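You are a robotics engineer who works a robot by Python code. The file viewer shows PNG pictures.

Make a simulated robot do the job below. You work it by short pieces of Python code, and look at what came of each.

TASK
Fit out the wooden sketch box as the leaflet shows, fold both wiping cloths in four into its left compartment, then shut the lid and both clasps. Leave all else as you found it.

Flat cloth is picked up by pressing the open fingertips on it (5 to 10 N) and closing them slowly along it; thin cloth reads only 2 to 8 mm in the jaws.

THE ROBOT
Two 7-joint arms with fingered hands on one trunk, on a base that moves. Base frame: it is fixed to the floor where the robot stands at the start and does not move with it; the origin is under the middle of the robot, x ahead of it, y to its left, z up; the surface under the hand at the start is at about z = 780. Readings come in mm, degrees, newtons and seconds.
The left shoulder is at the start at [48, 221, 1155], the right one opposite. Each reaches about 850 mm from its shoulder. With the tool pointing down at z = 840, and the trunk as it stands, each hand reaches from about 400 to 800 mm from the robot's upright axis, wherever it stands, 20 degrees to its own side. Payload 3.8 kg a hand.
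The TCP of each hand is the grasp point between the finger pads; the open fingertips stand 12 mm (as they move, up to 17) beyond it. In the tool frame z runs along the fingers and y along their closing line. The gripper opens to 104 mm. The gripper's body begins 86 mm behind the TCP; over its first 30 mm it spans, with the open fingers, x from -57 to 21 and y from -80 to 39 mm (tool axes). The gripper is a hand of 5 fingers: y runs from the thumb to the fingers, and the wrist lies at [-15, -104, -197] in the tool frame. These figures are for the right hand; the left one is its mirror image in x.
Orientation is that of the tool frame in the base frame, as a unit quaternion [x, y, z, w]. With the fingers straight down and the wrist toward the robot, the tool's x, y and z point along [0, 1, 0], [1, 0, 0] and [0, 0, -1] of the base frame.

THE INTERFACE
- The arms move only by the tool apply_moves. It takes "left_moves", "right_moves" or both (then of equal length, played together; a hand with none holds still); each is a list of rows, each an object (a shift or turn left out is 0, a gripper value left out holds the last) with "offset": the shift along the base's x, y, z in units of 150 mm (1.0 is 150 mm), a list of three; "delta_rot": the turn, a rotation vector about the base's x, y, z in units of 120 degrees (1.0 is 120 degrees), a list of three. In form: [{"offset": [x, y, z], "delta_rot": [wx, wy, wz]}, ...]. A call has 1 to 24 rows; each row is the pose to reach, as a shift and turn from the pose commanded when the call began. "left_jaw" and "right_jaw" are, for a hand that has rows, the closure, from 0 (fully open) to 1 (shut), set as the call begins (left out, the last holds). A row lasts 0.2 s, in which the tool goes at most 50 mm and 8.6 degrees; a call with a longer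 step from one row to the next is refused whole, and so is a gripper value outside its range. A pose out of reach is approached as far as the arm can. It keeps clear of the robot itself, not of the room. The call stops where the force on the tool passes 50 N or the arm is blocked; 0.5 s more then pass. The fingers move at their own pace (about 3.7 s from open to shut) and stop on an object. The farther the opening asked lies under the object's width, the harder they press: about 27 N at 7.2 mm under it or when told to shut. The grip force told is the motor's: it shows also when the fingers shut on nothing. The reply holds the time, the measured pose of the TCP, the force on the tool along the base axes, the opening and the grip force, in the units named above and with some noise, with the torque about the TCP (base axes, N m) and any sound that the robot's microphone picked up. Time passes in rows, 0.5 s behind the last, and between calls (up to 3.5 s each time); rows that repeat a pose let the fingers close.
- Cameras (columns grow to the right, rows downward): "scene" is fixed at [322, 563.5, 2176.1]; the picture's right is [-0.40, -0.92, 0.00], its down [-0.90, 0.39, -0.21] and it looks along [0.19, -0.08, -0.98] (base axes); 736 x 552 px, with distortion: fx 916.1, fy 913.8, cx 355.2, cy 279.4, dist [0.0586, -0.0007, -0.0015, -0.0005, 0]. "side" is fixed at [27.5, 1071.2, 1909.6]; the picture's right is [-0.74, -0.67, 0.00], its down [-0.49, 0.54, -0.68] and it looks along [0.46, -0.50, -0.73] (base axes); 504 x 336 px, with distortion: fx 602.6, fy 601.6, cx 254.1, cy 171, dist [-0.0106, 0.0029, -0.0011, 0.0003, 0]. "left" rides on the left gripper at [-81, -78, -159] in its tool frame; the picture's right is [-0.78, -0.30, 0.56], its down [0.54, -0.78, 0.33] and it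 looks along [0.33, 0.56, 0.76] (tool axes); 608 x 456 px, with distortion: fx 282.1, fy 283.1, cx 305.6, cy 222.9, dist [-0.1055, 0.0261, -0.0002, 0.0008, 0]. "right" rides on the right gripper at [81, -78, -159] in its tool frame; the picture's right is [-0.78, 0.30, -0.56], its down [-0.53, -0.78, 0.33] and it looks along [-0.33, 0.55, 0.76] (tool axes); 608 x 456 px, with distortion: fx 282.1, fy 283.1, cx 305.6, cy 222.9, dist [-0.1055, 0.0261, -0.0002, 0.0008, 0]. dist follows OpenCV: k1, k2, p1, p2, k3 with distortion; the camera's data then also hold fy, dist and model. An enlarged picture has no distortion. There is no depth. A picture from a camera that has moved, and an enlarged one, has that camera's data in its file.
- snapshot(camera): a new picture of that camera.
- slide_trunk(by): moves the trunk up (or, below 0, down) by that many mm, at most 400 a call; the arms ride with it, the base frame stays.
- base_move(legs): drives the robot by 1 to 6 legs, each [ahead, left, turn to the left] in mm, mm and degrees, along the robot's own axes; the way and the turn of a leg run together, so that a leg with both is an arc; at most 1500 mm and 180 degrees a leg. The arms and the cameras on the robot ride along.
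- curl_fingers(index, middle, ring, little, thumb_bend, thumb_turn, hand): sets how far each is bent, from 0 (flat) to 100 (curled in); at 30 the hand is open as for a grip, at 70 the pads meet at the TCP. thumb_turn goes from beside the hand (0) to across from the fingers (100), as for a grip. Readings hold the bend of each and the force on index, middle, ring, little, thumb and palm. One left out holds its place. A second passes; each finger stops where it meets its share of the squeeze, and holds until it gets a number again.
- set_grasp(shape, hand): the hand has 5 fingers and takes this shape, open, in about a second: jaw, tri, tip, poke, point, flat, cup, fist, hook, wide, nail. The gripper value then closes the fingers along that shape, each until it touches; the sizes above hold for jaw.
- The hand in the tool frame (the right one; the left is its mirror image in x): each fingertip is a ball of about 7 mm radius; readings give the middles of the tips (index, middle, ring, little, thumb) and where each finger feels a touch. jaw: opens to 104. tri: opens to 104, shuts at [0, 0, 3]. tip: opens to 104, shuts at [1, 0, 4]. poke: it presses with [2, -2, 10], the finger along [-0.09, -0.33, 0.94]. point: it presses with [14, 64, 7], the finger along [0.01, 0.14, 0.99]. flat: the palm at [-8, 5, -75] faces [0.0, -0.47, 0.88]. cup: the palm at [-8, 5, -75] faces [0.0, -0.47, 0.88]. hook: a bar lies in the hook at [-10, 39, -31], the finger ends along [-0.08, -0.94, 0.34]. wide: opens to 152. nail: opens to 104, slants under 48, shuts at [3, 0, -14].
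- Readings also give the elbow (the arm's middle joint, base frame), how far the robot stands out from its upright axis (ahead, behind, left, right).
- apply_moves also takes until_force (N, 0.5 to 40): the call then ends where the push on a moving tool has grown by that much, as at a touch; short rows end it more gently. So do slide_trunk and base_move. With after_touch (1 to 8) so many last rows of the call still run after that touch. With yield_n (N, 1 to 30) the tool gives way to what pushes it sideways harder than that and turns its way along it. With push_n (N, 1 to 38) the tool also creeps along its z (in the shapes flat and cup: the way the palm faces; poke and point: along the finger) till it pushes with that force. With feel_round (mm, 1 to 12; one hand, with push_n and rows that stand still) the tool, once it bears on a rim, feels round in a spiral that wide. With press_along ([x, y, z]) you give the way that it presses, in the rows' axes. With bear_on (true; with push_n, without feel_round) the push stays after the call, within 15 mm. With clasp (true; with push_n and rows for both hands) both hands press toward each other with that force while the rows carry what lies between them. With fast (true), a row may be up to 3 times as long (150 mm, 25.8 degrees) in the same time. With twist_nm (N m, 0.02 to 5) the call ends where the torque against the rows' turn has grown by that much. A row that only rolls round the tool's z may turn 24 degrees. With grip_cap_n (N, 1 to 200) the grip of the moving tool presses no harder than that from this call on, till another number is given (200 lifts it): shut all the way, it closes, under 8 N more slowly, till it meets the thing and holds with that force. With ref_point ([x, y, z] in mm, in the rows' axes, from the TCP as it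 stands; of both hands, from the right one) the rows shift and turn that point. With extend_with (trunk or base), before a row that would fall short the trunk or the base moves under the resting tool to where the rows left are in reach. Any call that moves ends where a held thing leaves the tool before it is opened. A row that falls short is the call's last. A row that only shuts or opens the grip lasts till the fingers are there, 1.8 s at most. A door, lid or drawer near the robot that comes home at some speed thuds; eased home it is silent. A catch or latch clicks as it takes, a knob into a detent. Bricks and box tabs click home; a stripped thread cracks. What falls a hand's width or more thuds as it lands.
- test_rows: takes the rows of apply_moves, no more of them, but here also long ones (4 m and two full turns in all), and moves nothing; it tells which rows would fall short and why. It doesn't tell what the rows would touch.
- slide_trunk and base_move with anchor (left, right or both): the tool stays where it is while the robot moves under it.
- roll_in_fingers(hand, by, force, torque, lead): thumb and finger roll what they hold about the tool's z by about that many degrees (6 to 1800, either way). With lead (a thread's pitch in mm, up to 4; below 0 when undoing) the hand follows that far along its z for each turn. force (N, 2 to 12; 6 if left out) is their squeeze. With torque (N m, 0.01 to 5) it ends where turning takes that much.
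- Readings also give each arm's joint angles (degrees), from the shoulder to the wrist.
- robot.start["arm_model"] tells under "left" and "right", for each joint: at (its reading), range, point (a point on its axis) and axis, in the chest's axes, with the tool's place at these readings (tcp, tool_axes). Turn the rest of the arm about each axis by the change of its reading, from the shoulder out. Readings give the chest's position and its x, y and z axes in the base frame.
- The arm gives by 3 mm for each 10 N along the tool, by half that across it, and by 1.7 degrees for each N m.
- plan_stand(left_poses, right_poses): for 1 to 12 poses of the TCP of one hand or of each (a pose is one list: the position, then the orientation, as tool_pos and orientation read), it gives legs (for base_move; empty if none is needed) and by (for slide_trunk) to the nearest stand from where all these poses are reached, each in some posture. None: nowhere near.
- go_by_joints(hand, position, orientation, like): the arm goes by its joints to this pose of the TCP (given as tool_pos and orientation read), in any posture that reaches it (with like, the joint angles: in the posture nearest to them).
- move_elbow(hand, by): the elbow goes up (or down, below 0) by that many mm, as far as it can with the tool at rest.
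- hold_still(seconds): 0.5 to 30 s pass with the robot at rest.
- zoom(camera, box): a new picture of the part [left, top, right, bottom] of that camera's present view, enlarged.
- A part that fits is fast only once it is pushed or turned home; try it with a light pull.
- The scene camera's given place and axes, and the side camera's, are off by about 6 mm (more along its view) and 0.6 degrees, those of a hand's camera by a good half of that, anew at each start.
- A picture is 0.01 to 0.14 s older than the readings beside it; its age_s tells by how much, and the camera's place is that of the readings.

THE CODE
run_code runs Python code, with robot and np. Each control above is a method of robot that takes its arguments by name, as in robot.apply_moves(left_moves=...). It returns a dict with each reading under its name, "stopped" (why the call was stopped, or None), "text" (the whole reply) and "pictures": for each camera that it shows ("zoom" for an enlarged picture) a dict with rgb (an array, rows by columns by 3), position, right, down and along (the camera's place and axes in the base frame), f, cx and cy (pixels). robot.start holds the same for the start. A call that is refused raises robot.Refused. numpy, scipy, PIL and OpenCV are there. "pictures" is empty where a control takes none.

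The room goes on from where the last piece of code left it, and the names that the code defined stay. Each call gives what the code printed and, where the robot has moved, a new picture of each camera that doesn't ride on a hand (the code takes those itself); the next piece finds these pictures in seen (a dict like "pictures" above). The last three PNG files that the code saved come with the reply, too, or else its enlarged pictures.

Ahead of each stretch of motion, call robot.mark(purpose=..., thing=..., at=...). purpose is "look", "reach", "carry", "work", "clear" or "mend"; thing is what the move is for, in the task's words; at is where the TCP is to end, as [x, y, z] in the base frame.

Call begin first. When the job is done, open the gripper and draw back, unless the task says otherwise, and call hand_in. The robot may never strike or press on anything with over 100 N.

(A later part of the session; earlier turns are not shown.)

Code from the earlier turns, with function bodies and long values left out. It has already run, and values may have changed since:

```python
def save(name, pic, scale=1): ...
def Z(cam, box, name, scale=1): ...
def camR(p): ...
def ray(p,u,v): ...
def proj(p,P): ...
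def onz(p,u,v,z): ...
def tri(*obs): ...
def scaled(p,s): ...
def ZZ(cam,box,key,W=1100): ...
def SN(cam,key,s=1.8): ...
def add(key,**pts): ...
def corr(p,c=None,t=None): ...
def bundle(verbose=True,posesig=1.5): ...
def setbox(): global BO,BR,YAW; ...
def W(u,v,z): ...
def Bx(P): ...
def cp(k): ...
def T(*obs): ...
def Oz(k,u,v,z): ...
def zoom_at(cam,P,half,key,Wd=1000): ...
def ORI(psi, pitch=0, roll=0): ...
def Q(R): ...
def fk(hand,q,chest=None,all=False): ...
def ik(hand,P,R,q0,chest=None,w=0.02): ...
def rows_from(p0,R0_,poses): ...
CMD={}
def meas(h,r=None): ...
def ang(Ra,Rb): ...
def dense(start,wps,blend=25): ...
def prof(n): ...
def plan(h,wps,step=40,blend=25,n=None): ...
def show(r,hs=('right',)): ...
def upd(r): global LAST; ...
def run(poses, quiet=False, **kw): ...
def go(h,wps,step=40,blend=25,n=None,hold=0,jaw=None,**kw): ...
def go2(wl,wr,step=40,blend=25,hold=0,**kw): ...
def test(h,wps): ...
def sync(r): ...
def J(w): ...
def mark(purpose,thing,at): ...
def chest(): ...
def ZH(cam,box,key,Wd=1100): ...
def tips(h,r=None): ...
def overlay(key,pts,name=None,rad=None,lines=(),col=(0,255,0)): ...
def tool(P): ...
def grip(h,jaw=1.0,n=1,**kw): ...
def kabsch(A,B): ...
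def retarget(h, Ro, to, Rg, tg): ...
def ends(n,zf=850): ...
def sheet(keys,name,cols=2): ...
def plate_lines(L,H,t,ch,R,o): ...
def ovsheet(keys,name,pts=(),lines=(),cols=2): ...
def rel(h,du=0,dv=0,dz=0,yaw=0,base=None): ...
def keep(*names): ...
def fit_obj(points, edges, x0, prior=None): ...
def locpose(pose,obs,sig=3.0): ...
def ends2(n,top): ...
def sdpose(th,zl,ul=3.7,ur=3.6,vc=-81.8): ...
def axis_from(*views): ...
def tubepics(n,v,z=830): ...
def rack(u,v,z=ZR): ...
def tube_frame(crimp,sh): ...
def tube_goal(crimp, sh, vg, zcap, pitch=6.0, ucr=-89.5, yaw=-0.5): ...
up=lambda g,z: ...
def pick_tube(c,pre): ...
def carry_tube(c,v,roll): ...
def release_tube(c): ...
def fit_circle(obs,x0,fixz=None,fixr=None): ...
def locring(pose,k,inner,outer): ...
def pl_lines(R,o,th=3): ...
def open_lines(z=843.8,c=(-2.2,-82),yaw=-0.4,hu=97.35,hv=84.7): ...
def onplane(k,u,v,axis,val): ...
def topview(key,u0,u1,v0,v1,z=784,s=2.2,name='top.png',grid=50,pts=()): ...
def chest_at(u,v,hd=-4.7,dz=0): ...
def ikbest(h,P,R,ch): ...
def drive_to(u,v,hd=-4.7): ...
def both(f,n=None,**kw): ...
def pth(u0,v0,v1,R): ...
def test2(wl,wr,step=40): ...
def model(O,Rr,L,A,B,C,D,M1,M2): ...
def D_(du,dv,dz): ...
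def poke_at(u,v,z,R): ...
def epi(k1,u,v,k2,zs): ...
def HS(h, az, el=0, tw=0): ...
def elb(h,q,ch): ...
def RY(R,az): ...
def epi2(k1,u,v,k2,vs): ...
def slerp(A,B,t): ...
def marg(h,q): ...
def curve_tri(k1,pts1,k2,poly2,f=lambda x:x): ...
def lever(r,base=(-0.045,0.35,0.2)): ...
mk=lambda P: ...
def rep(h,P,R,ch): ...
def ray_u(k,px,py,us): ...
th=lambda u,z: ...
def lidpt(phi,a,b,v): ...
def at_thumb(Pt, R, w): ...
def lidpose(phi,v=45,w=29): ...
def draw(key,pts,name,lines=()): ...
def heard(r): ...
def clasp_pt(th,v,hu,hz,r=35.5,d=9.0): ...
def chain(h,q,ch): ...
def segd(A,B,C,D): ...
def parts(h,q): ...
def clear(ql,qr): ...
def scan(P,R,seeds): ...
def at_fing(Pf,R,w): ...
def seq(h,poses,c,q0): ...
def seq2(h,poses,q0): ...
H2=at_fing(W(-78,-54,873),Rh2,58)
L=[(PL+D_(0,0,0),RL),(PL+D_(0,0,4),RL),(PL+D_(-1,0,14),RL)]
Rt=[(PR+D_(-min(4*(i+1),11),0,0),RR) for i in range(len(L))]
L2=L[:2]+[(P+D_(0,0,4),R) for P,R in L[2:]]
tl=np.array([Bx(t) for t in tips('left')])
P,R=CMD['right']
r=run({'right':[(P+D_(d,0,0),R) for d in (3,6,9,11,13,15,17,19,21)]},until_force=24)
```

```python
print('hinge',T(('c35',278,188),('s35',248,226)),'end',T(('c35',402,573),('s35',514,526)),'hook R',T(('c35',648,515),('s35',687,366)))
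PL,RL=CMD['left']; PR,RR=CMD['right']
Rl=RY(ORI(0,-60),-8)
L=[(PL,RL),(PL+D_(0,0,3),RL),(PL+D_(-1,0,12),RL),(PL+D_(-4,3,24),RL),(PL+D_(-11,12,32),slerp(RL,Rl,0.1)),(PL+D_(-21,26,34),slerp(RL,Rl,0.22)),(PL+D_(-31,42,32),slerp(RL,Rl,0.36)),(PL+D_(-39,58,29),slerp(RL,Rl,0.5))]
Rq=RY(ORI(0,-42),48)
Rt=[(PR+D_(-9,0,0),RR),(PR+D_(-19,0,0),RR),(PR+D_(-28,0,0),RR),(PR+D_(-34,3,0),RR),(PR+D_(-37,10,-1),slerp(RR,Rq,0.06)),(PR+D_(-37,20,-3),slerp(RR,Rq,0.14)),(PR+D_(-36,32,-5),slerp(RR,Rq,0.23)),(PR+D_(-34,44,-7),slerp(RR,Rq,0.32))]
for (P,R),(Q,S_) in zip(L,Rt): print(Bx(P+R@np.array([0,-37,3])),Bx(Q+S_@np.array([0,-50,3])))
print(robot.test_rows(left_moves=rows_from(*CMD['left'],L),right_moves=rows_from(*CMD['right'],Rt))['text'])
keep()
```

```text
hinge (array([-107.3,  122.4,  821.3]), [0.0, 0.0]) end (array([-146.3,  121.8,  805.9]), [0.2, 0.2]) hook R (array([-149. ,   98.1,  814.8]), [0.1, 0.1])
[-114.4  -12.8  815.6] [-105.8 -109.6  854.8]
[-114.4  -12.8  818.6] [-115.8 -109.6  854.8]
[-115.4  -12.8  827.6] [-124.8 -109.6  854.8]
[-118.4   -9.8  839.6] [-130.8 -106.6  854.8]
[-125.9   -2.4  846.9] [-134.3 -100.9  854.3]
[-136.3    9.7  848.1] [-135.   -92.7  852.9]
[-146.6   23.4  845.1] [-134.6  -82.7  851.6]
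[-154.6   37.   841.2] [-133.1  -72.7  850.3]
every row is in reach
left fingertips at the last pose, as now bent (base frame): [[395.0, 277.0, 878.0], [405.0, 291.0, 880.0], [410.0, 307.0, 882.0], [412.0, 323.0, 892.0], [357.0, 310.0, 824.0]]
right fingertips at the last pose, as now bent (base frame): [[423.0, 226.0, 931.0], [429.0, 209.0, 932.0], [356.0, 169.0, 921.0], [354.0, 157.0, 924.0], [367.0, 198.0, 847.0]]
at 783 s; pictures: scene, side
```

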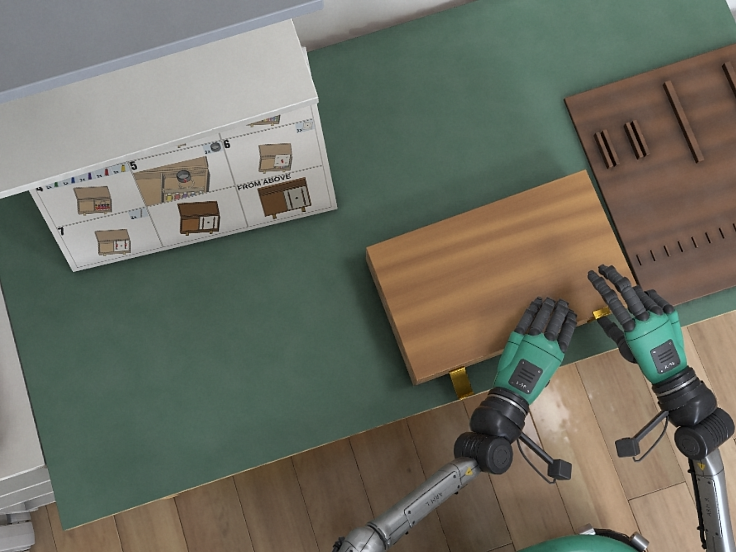

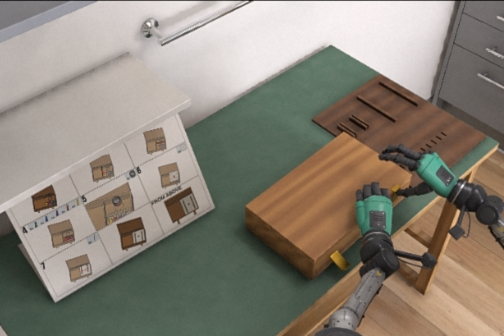

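```python
mark('reach','left clasp of the sketch box',at_thumb(W(-174,110,797),Rl,85)[0])
r=run({'left':L,'right':Rt}); print(r.get('heard')); sync(r)
r=robot.set_grasp(shape='jaw',hand='right'); upd(r)
print(np.array([Bx(t) for t in tips('left')])); print(np.array([Bx(t) for t in tips('right')]))
wl=[at_thumb(W(-172,75,818),slerp(CMD['left'][1],Rl,0.6),80),at_thumb(W(-174,110,797),Rl,85)]
H3=at_fing(W(-83,52,875),Rq,58)
print('right thumb end',Bx(H3[0]+Rq@np.array([0,-36.7,3])))
wr=[(0.5*(CMD['right'][0]+H3[0])+D_(-6,0,10),slerp(CMD['right'][1],Rq,0.55)),H3]
test2(wl,wr,12)
n=max(len(plan('left',wl,12,25)),len(plan('right',wr,12,25))); A=plan('left',wl,12,25,n); B=plan('right',wr,12,25,n)
for (P,R),(Q,S_) in zip(A,B): print(Bx(P+R@np.array([0,-50,3])),Bx(Q+S_@np.array([0,-37,3])),Bx(Q+S_@np.array([0,37,4])),round(np.linalg.norm(P+R@np.array([-81,-78,-159])-Q-S_@np.array([81,-78,-159]))))
```

```text
left box [-136.5   25.7  854. ] err [  0.2  -0.9 -18.1] [ 0.9  2.8 -0.6] F [-1.   0.8  0.7] T [0.02, 0.06, -0.01] w 56.6 g 0.1 ff [0.0, 0.1, 0.0, 0.0, 0.1, 0.0] q [103.4, 35.7, -120.7, 120.9, -26.9, -61.1, 116.6]
right box [-109.1  -61.9  893. ] err [-0.4 -0.1  0.4] [-0.1 -0.   0. ] F [-0.2 -0.7 -0.1] T [0.02, 0.0, 0.09] w 84.2 g 0.1 ff [0.0, 0.1, 0.0, 0.0, 0.1, 0.0] q [7.2, 5.8, -2.5, 127.6, -145.5, 33.1, 154.7]
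t 786.4 stopped None []
None
[[-116.5    7.1  878.4]
 [-108.3   21.6  878. ]
 [-103.9   36.9  881.5]
 [-101.9   53.5  892. ]
 [-155.4   37.1  824.9]]
[[ -77.8  -41.5  937.9]
 [ -70.4  -56.6  938.2]
 [ -70.4  -72.5  932.9]
 [ -79.   -95.3  941. ]
 [-138.2  -75.7  843.8]]
right thumb end [-120.    10.9  826.6]
dist [99. 98. 97. 96. 94. 93. 92. 91. 91. 90. 90. 91. 91. 92. 92.]
every row is in reach
left fingertips at the last pose, as now bent (base frame): [[387.0, 369.0, 871.0], [390.0, 386.0, 871.0], [391.0, 402.0, 873.0], [385.0, 419.0, 882.0], [351.0, 383.0, 809.0]]
right fingertips at the last pose, as now bent (base frame): [[438.0, 333.0, 890.0], [451.0, 322.0, 890.0], [457.0, 307.0, 888.0], [459.0, 285.0, 900.0], [378.0, 269.0, 813.0]]
[-163.7   42.6  814.5] [-126.8  -67.7  860.8] [-86.5 -48.9 920. ] 94
[-164.8   46.1  814.7] [-127.3  -63.3  860. ] [-86.8 -43.1 918.6] 96
[-166.2   50.5  814.9] [-127.8  -57.8  859. ] [-87.2 -35.8 916.8] 97
[-167.5   54.8  815.1] [-128.3  -52.4  858. ] [-87.7 -28.5 915. ] 100
[-168.8   59.2  815.3] [-128.8  -46.9  857. ] [-88.2 -21.2 913.2] 102
[-170.1   63.5  815.6] [-129.2  -41.4  855.9] [-88.7 -14.  911.4] 104
[-171.2   68.2  815.3] [-129.3  -35.7  854.3] [-88.9  -6.5 909. ] 106
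[-172.1   73.1  814.5] [-128.9  -29.7  851.9] [-88.8   1.3 905.8] 109
[-172.9   78.5  812.9] [-128.1  -23.4  848.8] [-88.3   9.4 901.8] 111
[-173.4   84.2  810.8] [-126.9  -16.8  844.8] [-87.4  17.8 897. ] 114
[-173.7   90.4  807.9] [-125.3   -9.9  840.3] [-86.3  26.4 891.6] 117
[-173.9   96.9  804.5] [-123.6   -3.   835.6] [-85.1  35.  886.1] 121
[-174.   103.4  800.9] [-121.9    3.9  831. ] [-84.   43.6 880.7] 125
[-174.   108.   798.4] [-120.6    8.7  827.8] [-83.2  49.6 876.8] 127
[-174.   110.   797.3] [-120.1   10.8  826.4] [-82.9  52.1 875.2] 128
at 787 s; pictures: scene, side
```

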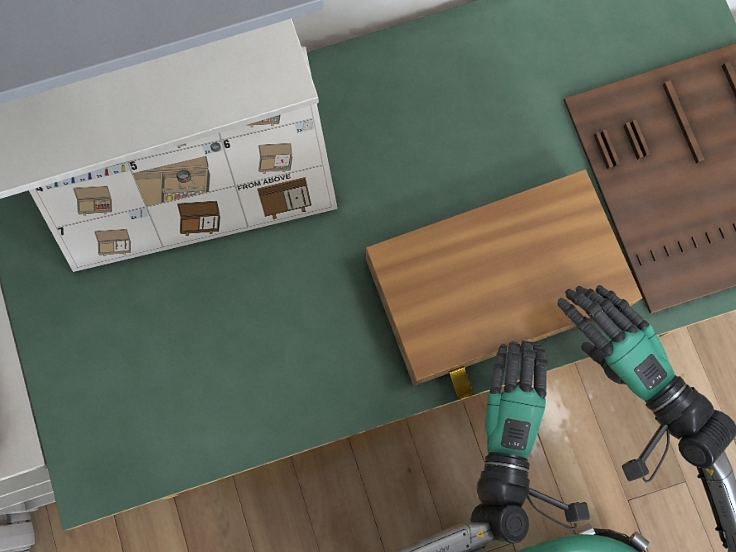

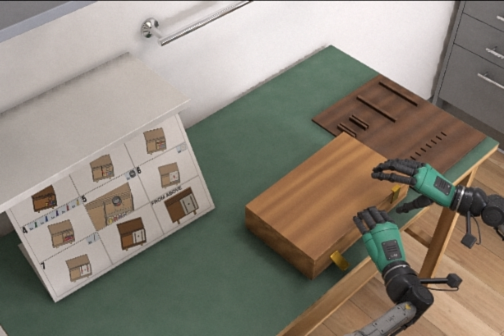

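```python
r=go2(wl,wr,step=14,left_jaw=J(85),right_jaw=J(58)); print(r.get('heard'))
print(np.array([Bx(t) for t in tips('left')])); tr=np.array([Bx(t) for t in tips('right')]); print(tr)
if not r['stopped'] and np.linalg.norm(r['right_wrist_force'])<5:
    P,R=CMD['right']; gap=max(tr[:2,2].min()-867.5,0)
    mark('work','lid of the sketch box: hold it down',P+D_(0,0,-gap-6))
    ps=[(P+D_(0,0,-d),R) for d in [gap*0.5,gap]+[gap+1]*7]
    r=run({'right':ps},push_n=27,press_along=[0,0,-1],bear_on=True); print(r.get('heard'))
    print(np.array([Bx(t) for t in tips('right')]))
_=SN('right','r36',1.8); _=zoom_at('side',W(-135,90,835),42,'s36'); _=zoom_at('scene',W(-140,100,815),40,'c36'); keep('r36.png','s36.png','c36.png')
```

```text
left box [-151.4  106.9  842. ] err [ 0.5  0.  -0.1] [0.1 0.1 0.2] F [-0.8  0.5  0.4] T [0.0, 0.06, -0.04] w 84.2 g 0.0 ff [0.1, 0.0, 0.0, 0.0, 0.1, 0.0] q [93.0, 37.2, -123.6, 123.0, -38.6, -91.0, 117.1]
right box [-102.5   30.   853.7] err [0.6 0.2 0.3] [ 0.2  0.1 -0. ] F [-0.1 -0.5 -0.3] T [0.05, -0.02, 0.04] w 56.6 g 0.1 ff [0.0, 0.0, 0.0, 0.1, 0.0, 0.0] q [23.8, 13.2, -11.7, 111.8, -123.2, 48.8, 145.3]
t 792.9 stopped None []
None
[[-123.6   97.2  883. ]
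 [-122.3  114.8  882.2]
 [-122.6  130.4  885.4]
 [-134.7  146.9  894.8]
 [-173.3  109.5  797.3]]
[[ -87.2   55.9  874.8]
 [ -74.3   44.3  875. ]
 [ -64.4   31.8  878.7]
 [ -57.4   17.4  888.5]
 [-118.1   10.5  826.5]]
right box [-103.9   29.2  839.3] err [0. 0. 0.] [0. 0. 0.] F [ 0.2 -1.5 29.3] T [0.63, -0.84, -0.01] w 60.8 g 0.0 ff [9.8, 18.5, 1.1, 0.1, 0.0, 0.0] q [21.0, 13.0, -11.5, 109.8, -117.9, 43.5, 137.8]
t 795.2 stopped None []
None
[[ -88.6   54.8  863.8]
 [ -74.8   44.4  864.7]
 [ -65.4   29.   864.4]
 [ -60.5   15.   875.7]
 [-120.8   12.   810.8]]
at 795 s; pictures: scene, side, r36.png, s36.png, c36.png
```

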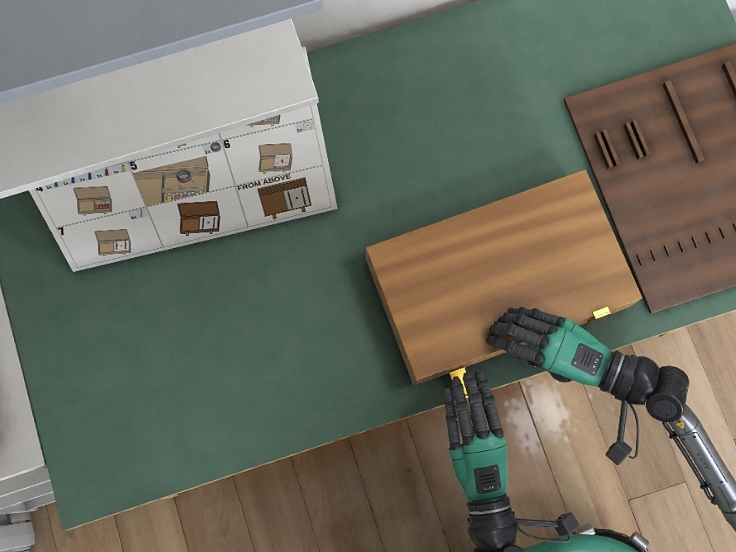

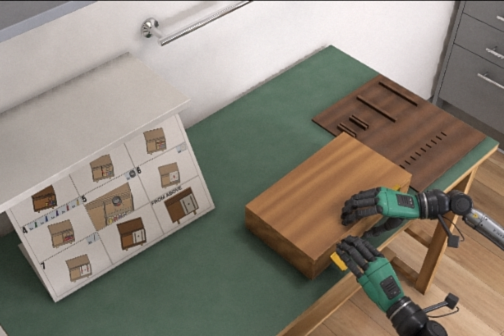

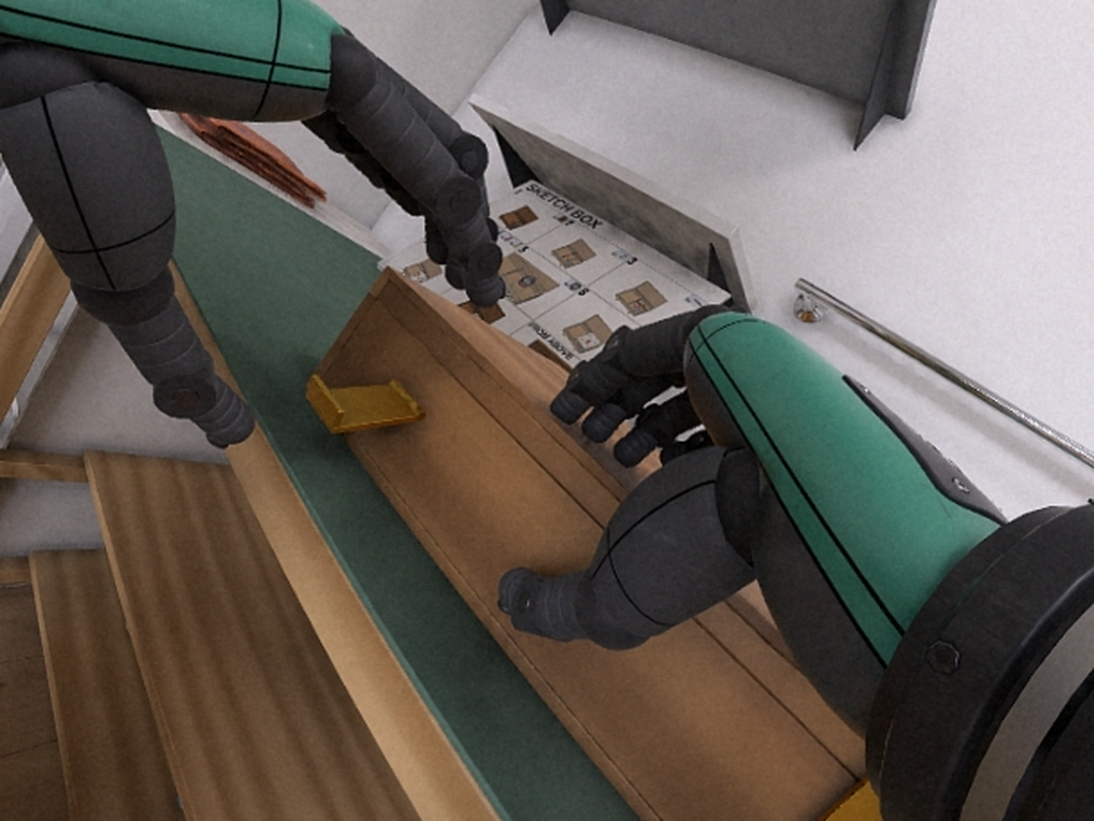

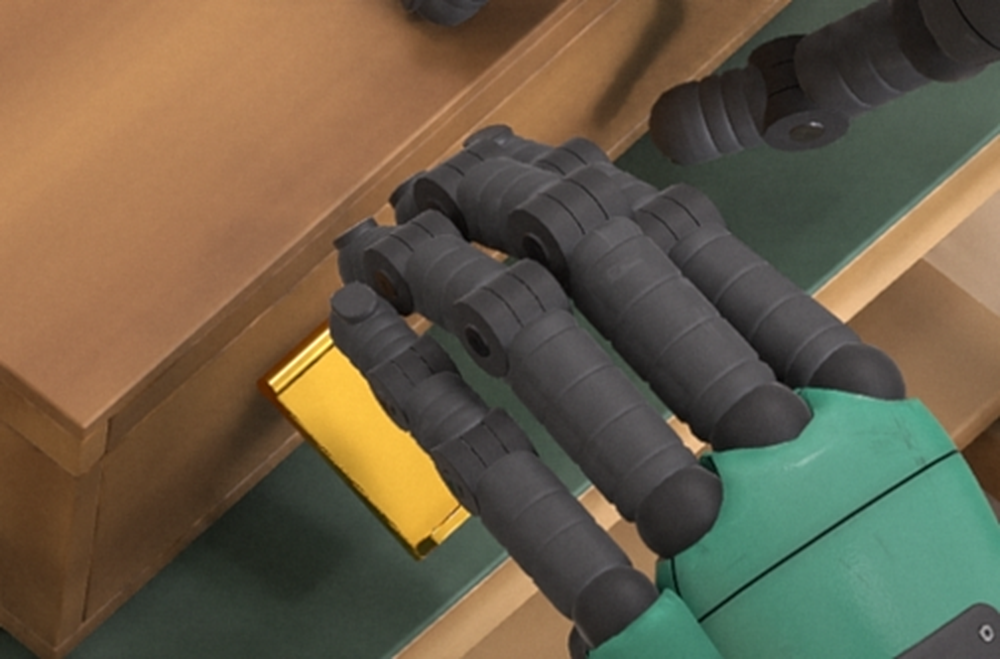

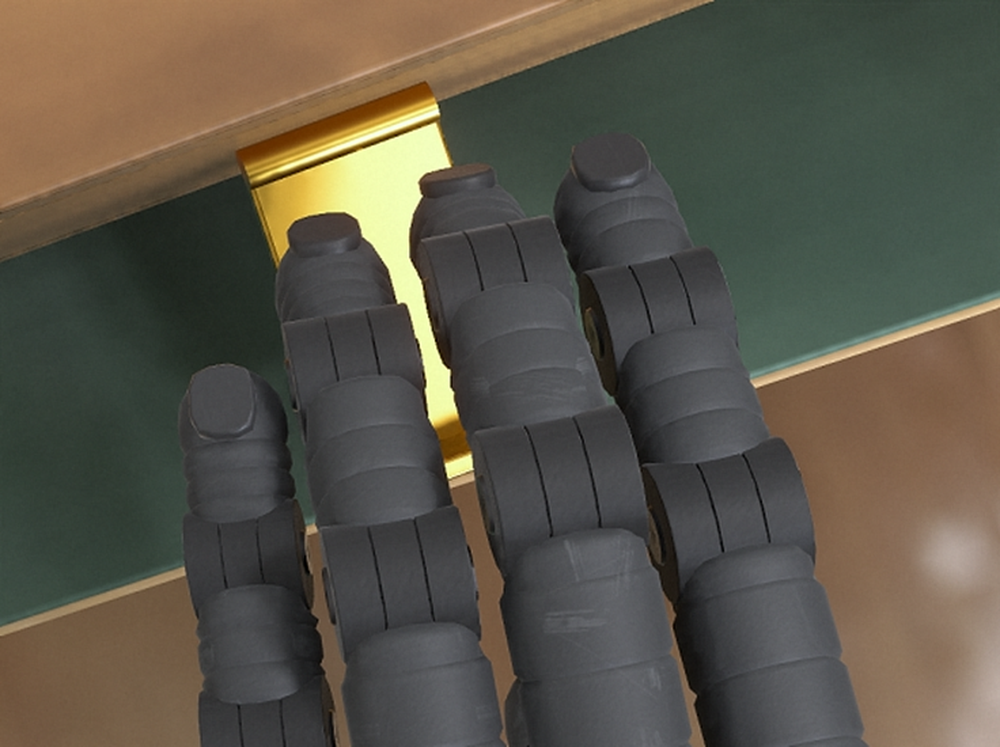

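```python
_=SN('left','l36',1.8)
tl=np.array([Bx(t) for t in tips('left')])
print('little',T(('c36',233,420),('s36',360,320)),tl[3]); print('index',T(('c36',612,212),('s36',494,160)),tl[0])
_=ZH('left',[270,250,390,380],'l36_z',800)
draw('l36_z',[W(-146.3,121.8,805.9),W(-146.3,98,805.9),W(-107.3,122.4,821.3),W(-107.3,98,821.3),tips('left')[4]],'d.png')
_=ZH('right',[90,190,250,270],'r36_z',1000)
draw('r36_z',[W(-146.3,121.8,805.9),W(-146.3,98,805.9),W(-107.3,122.4,821.3),W(-107.3,98,821.3),tips('left')[4]],'e.png')
keep('d.png','e.png')
```

```text
little (array([-138.6,  142.8,  894.6]), [0.1, 0.1]) [-137.8  148.   896.2]
index (array([-129.6,   93.9,  887.4]), [0.7, 0.7]) [-126.7   98.3  884.7]
at 795 s; pictures: d.png, e.png
```

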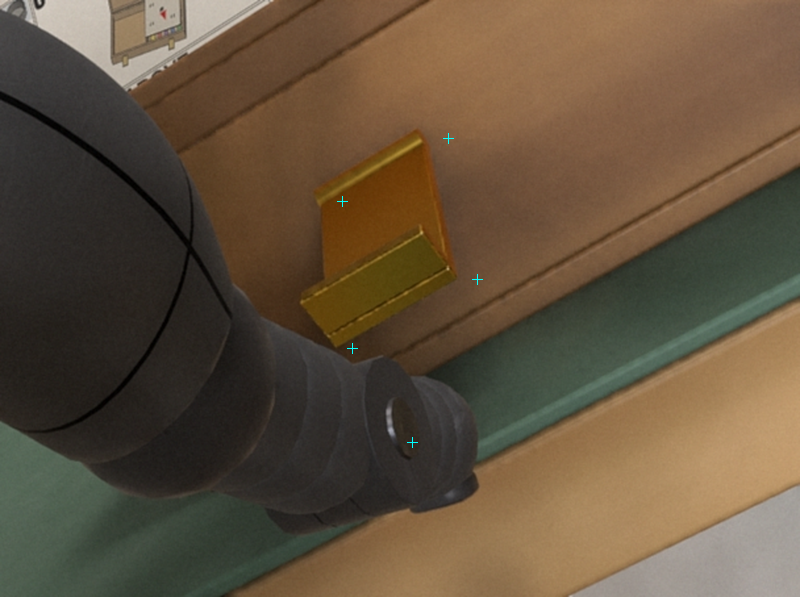

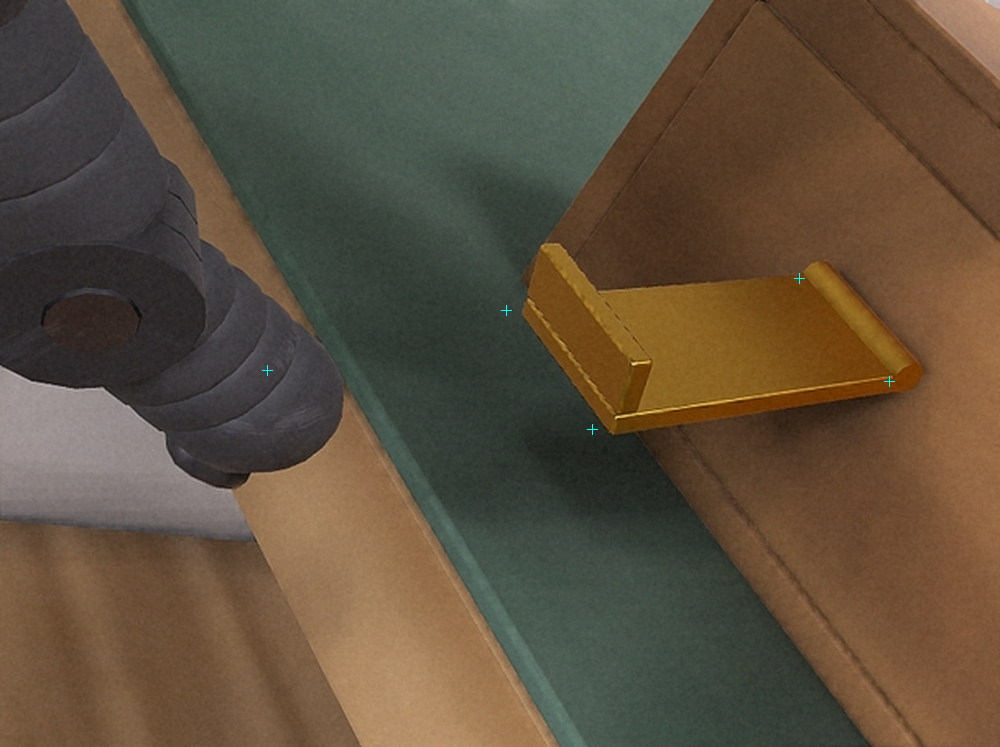

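```python
offL=CMD['left'][0]-tips('left')[4]; Rl=CMD['left'][1]; print(Bx(tips('left')[4]))
hu,hz,vv=-106.3,822.5,114.5
pts=[W(u,v,z) for u,v,z in [(-167,112.5,796.5),(-157,114,795.5),(-148,vv,795.5),(-141.5,vv,797)]]+[clasp_pt(t,vv,hu,hz) for t in (-17,-7,3,13,23,33,43,52,60,67,73,78)]
pts+=[W(u,vv,855.5) for u in (-119,-115.5,-112,-109,-106,-103.5,-101,-99,-97)]
mark('work','left clasp of the sketch box: swing it up and press it home',clasp_pt(92,vv,hu,hz)+offL)
r=run({'left':[(p+offL,Rl) for p in pts[:14]]},until_force=12); print(r.get('heard'), r['right_wrist_force'])
if not r['stopped']:
    r=run({'left':[(p+offL,Rl) for p in pts[14:]]},until_force=24); print(r.get('heard'), r['right_wrist_force'])
print(Bx(tips('left')[4]))
_=ZH('right',[130,110,270,250],'r37_z',900); _=zoom_at('side',W(-110,110,845),30,'s37'); keep('r37_z.png','s37.png')
```

```text
[-176.2  110.3  798.8]
left box [-104.7  111.2  895.4] err [-0.5  0.2  0.4] [-0.2 -0.   0.1] F [-0.9  1.2  0.2] T [0.0, 0.08, -0.13] w 85.0 g 0.1 ff [0.1, 0.0, 0.1, 0.1, 0.5, 0.1] q [100.0, 40.0, -118.2, 121.9, -30.6, -82.1, 115.5]
t 800.4 stopped None []
None [5.4, 2.2, 27.7]
left box [-82.5 110.  901.3] err [-9.9 -0.3  2.5] [ 0.1  1.8 -0.1] F [-15.7   3.8   1.9] T [0.09, 0.8, -0.13] w 87.0 g 0.1 ff [0.0, 0.1, 0.1, 0.0, 15.6, 0.1] q [101.4, 39.3, -116.7, 118.1, -26.7, -77.2, 115.9]
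t 803.1 stopped None []
click [4.3, -3.2, 25.5]
[-109.4  114.3  853. ]
at 803 s; pictures: scene, side, r37_z.png, s37.png
```

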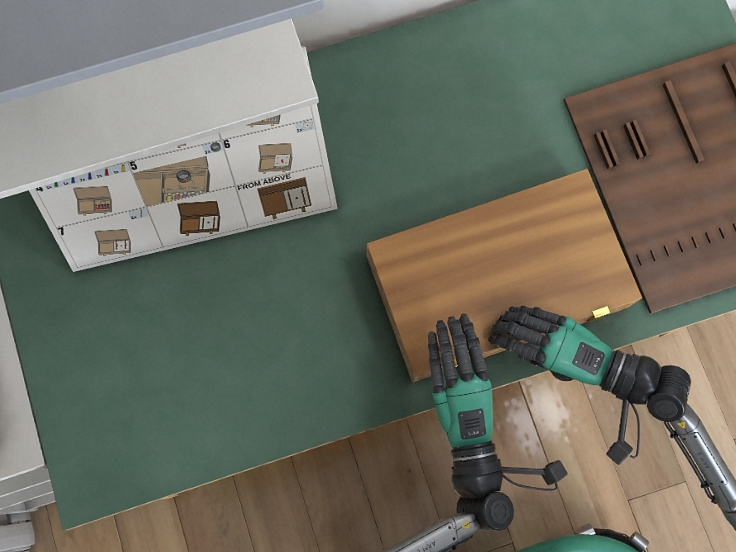

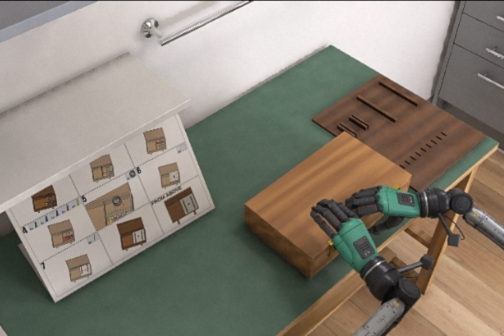

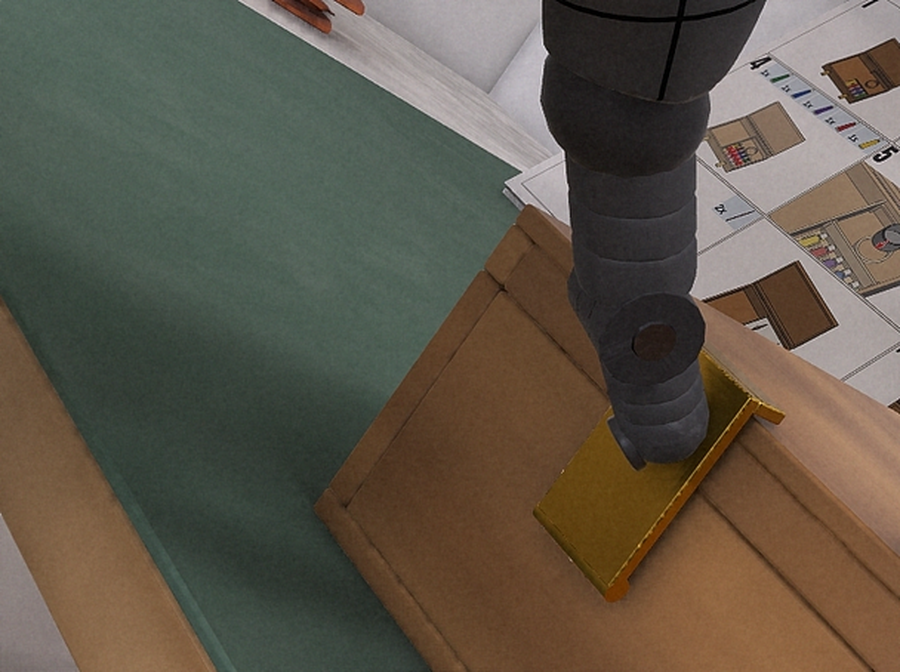

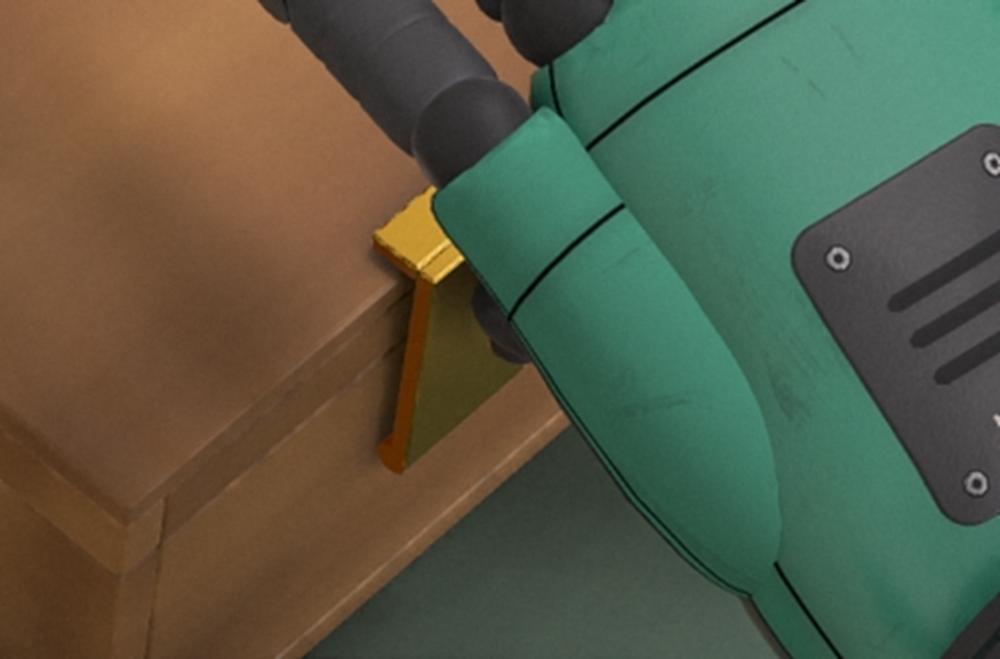

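```python
PL,RL=CMD['left']; PR,RR=CMD['right']
dl=[(-10,0,0),(-21,0,0),(-33,1,2),(-47,5,6),(-62,12,12),(-77,21,19),(-91,31,26),(-103,41,33),(-113,50,39),(-120,57,43),(-124,61,45)]
dr=[(0,0,0),(0,0,2),(0,0,10),(-2,-1,24),(-8,-7,40),(-20,-20,54),(-36,-38,66),(-53,-57,76),(-68,-74,83),(-79,-87,88),(-85,-94,90)]
Re=RY(ORI(0,-46),36)
L=[(PL+D_(*d),RL) for d in dl]; Rt=[(PR+D_(*d),slerp(RR,Re,max(0,(i-3)/7))) for i,d in enumerate(dr)]
t_=robot.test_rows(left_moves=rows_from(*CMD['left'],L),right_moves=rows_from(*CMD['right'],Rt))['text']; print(t_)
if t_.startswith('every row'):
    mark('clear','sketch box',L[-1][0])
    r=run({'left':L,'right':Rt},left_jaw=0.0,right_jaw=0.0); print(r.get('heard')); sync(r)
    _=zoom_at('side',W(-40,0,830),85,'s38'); _=SN('left','l38',1.8); _=SN('right','r38',1.8); keep('s38.png','l38.png','r38.png')
```

```text
left hand would fall short: row 10, 11 (row 10: joint 4 at its end (1 is at the shoulder); short by 9.0 mm and 0.0 degrees; the last pose is in reach with the trunk moved by 50.0 mm; with extend_with the robot looks for a place from which the rows are in reach)
left fingertips at the last pose, as now bent (base frame): [[354.0, 436.0, 985.0], [357.0, 453.0, 984.0], [358.0, 469.0, 987.0], [348.0, 487.0, 996.0], [303.0, 454.0, 896.0]]
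right fingertips at the last pose, as now bent (base frame): [[338.0, 231.0, 936.0], [349.0, 217.0, 935.0], [354.0, 201.0, 937.0], [357.0, 186.0, 948.0], [295.0, 198.0, 886.0]]
at 803 s; pictures: scene, side
```

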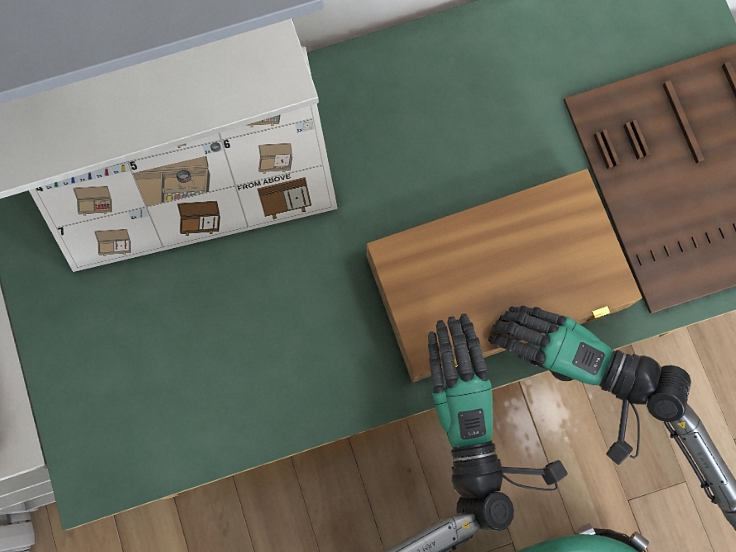

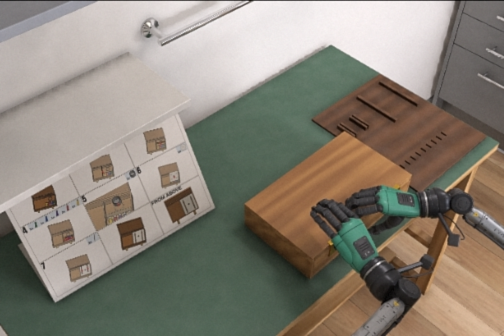

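```python
dl=[(-10,0,0),(-21,0,0),(-33,1,1),(-46,3,4),(-59,7,8),(-71,12,12),(-82,17,16),(-91,22,20),(-98,26,23),(-103,29,25),(-105,30,26)]
L=[(PL+D_(*d),RL) for d in dl]
t_=robot.test_rows(left_moves=rows_from(*CMD['left'],L),right_moves=rows_from(*CMD['right'],Rt))['text']; print(t_)
if t_.startswith('every row'):
    mark('clear','sketch box',L[-1][0])
    r=run({'left':L,'right':Rt},left_jaw=0.0,right_jaw=0.0); print(r.get('heard')); sync(r)
    _=zoom_at('side',W(-40,0,830),85,'s38'); _=SN('left','l38',1.8); _=SN('right','r38',1.8); keep('s38.png','l38.png','r38.png')
```

```text
every row is in reach
left fingertips at the last pose, as now bent (base frame): [[371.0, 404.0, 966.0], [374.0, 420.0, 965.0], [374.0, 437.0, 968.0], [365.0, 454.0, 977.0], [319.0, 421.0, 877.0]]
right fingertips at the last pose, as now bent (base frame): [[338.0, 231.0, 936.0], [349.0, 217.0, 935.0], [354.0, 201.0, 937.0], [357.0, 186.0, 948.0], [295.0, 198.0, 886.0]]
left box [-177.9  141.7  925. ] err [-0.2  0.6  0.2] [-0.1  0.1  0.3] F [-0.9  0.7  0.4] T [0.0, 0.05, -0.07] w 97.1 g 0.0 ff [0.0, 0.0, 0.0, 0.1, 0.1, 0.0] q [102.8, 50.9, -121.7, 140.1, -33.9, -88.0, 110.3]
right box [-188.5  -64.3  913.5] err [  0.4   0.5 -15.8] [-1.5  3.3  0.4] F [-0.1 -0.4 -0.1] T [0.03, 0.0, 0.04] w 102.6 g 0.1 ff [0.0, 0.0, 0.0, 0.1, 0.1, 0.0] q [5.6, 17.3, 5.4, 139.8, -128.5, 55.5, 159.6]
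t 806.8 stopped None []
None
at 808 s; pictures: scene, side, s38.png, l38.png, r38.png
```

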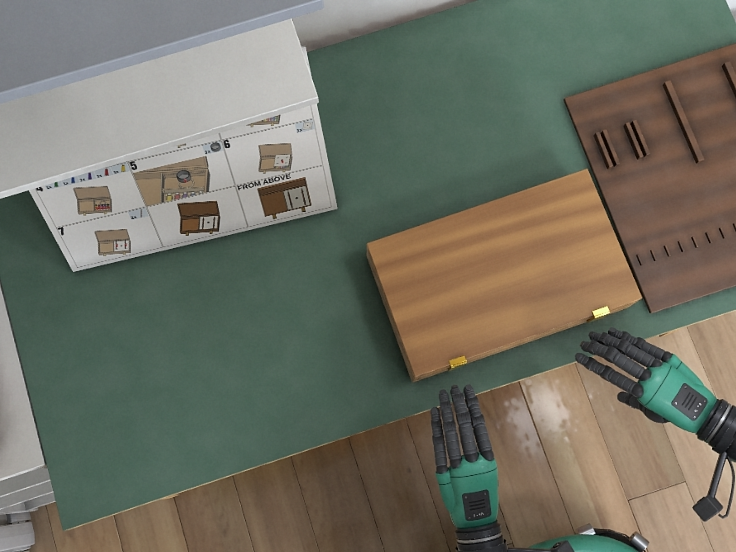

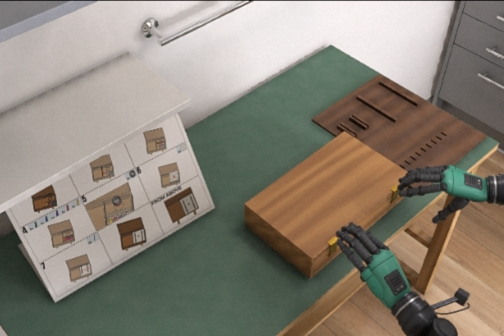

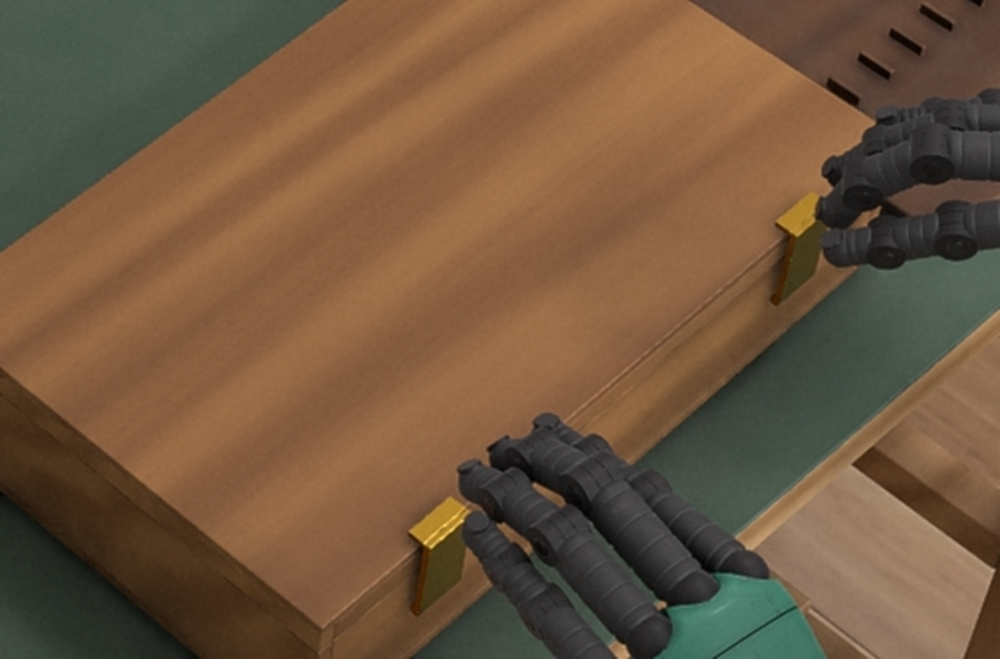

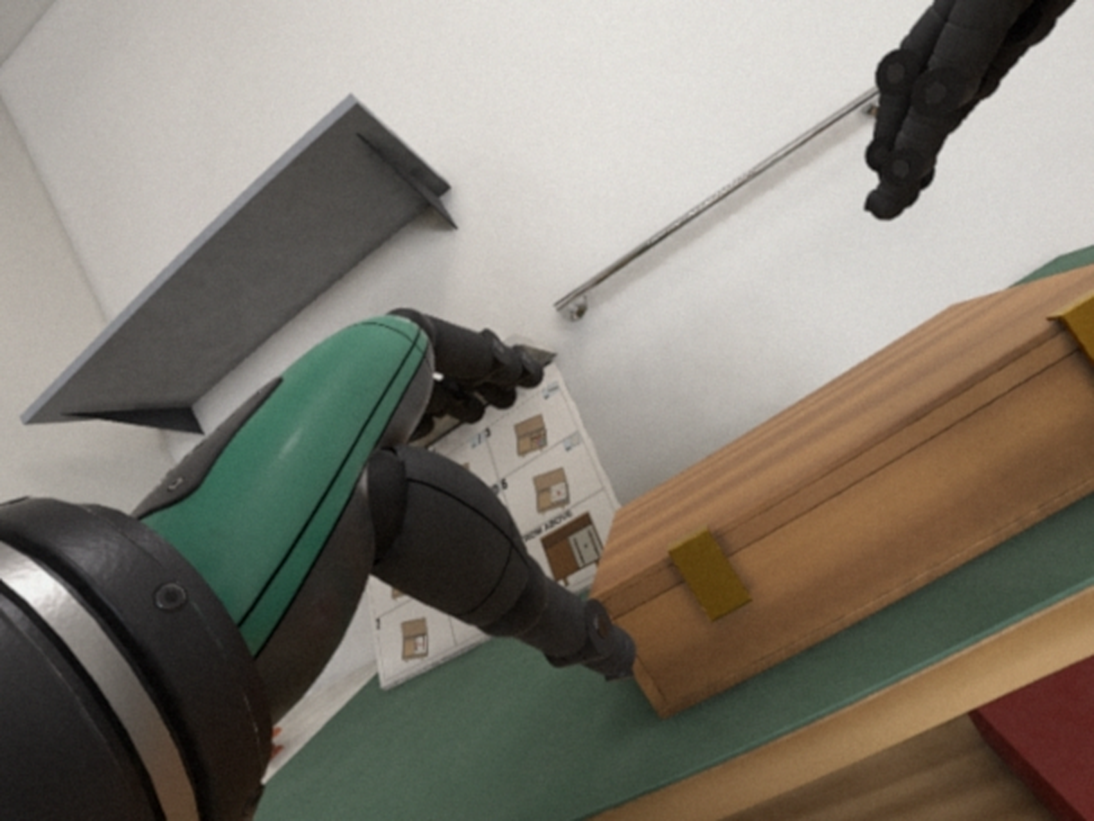

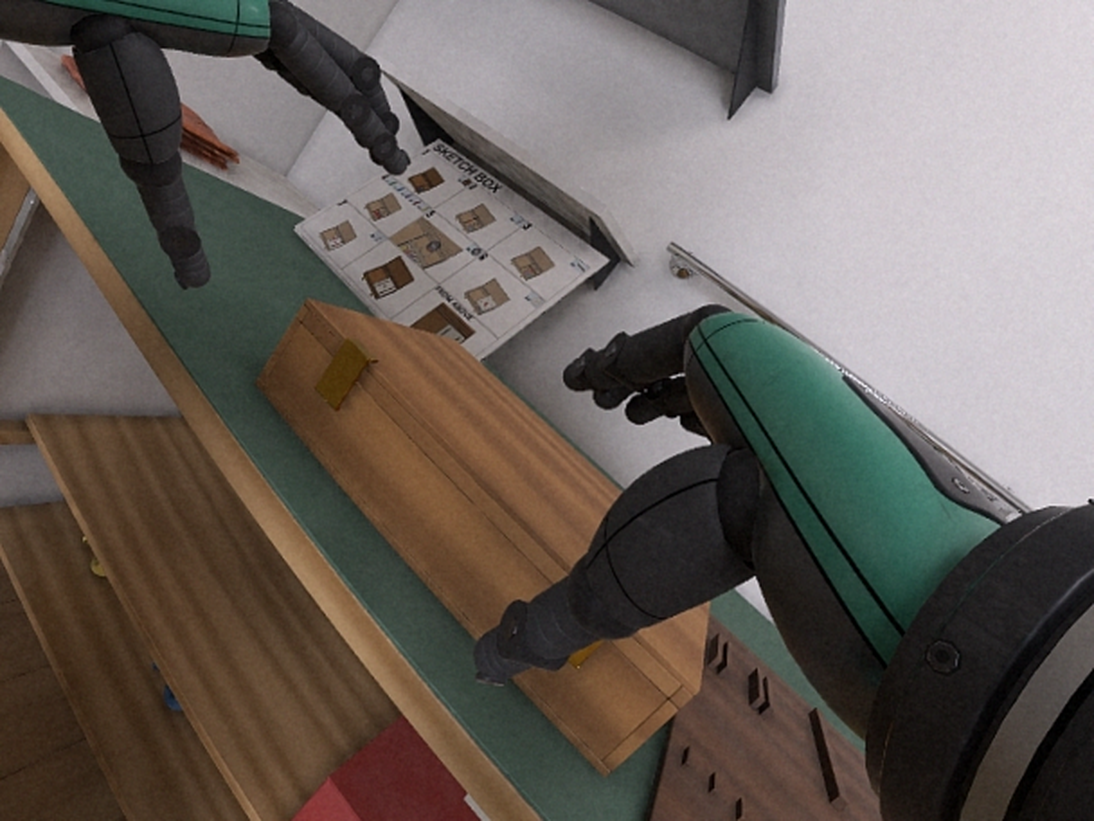

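```python
a=zoom_at('scene',W(-103,-108,850),20,'c40',600)['rgb']; b=zoom_at('scene',W(-103,110,850),20,'c41',600)['rgb']
c=ZH('right',[30,280,130,410],'r38_z',350)['rgb']
from PIL import Image
h=min(a.shape[0],b.shape[0],c.shape[0]); Image.fromarray(np.hstack([b[:h],a[:h],c[:h]])).save('a.png')
now=robot.snapshot(camera='scene')['pictures']['scene']['rgb']; st=robot.start['pictures']['scene']['rgb']
Image.fromarray(np.hstack([st,now])).save('b.png'); keep('a.png','b.png')
for p in [(367,243),(588,169),(641,298),(414,378)]: print(Bx(onz(corr(dict(robot.snapshot(camera='scene')['pictures']['scene'],cam='scene')),*p,860)))
```

```text
[109.7 176.6 860. ]
[ 110.4 -173.1  860. ]
[ -97.5 -172.   860. ]
[-101.2  178.   860. ]
at 812 s; pictures: a.png, b.png
```

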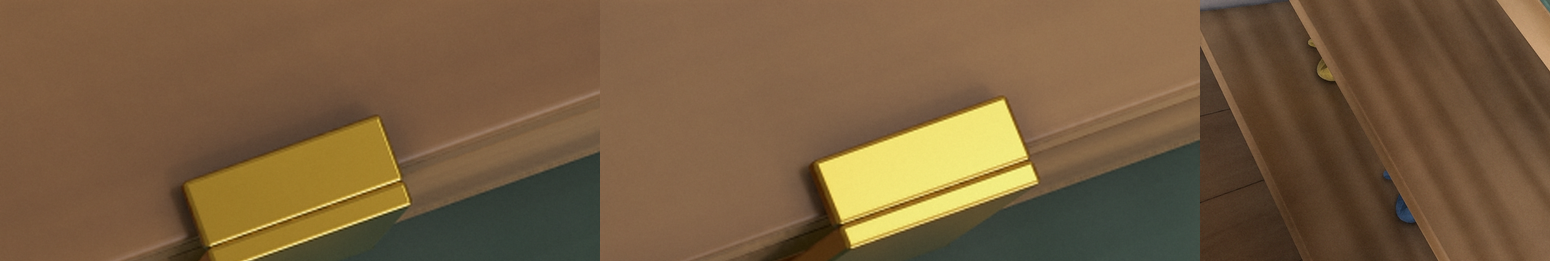

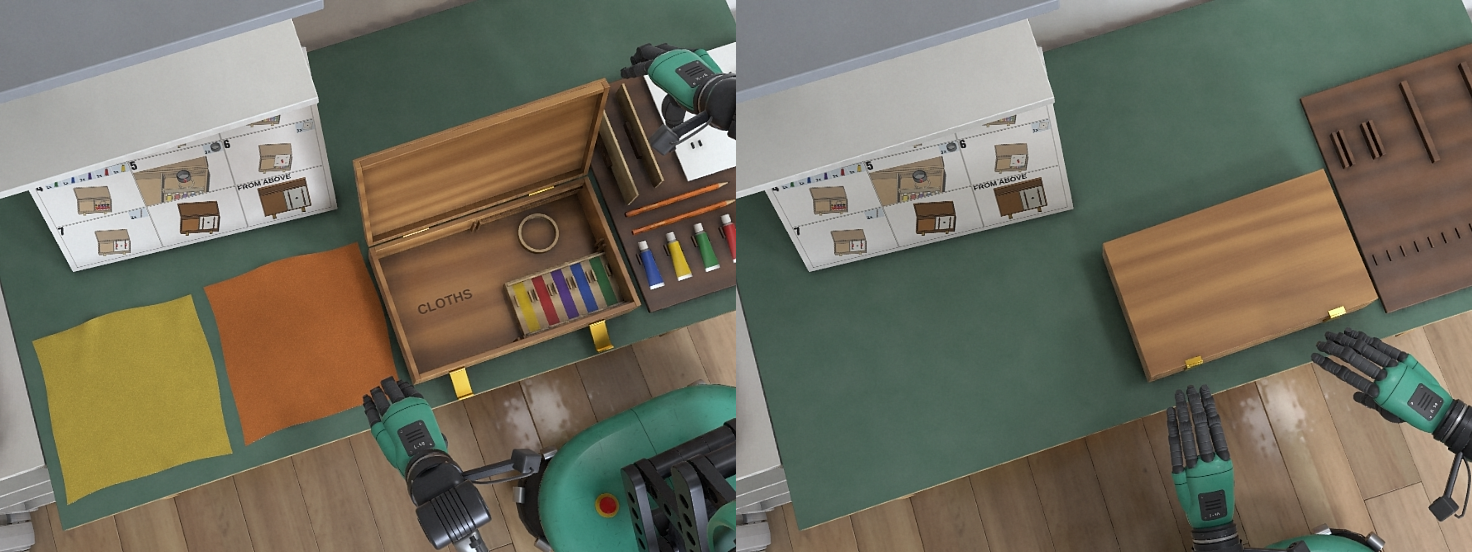

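Request:
hand_in()

```text
Handed in.
```

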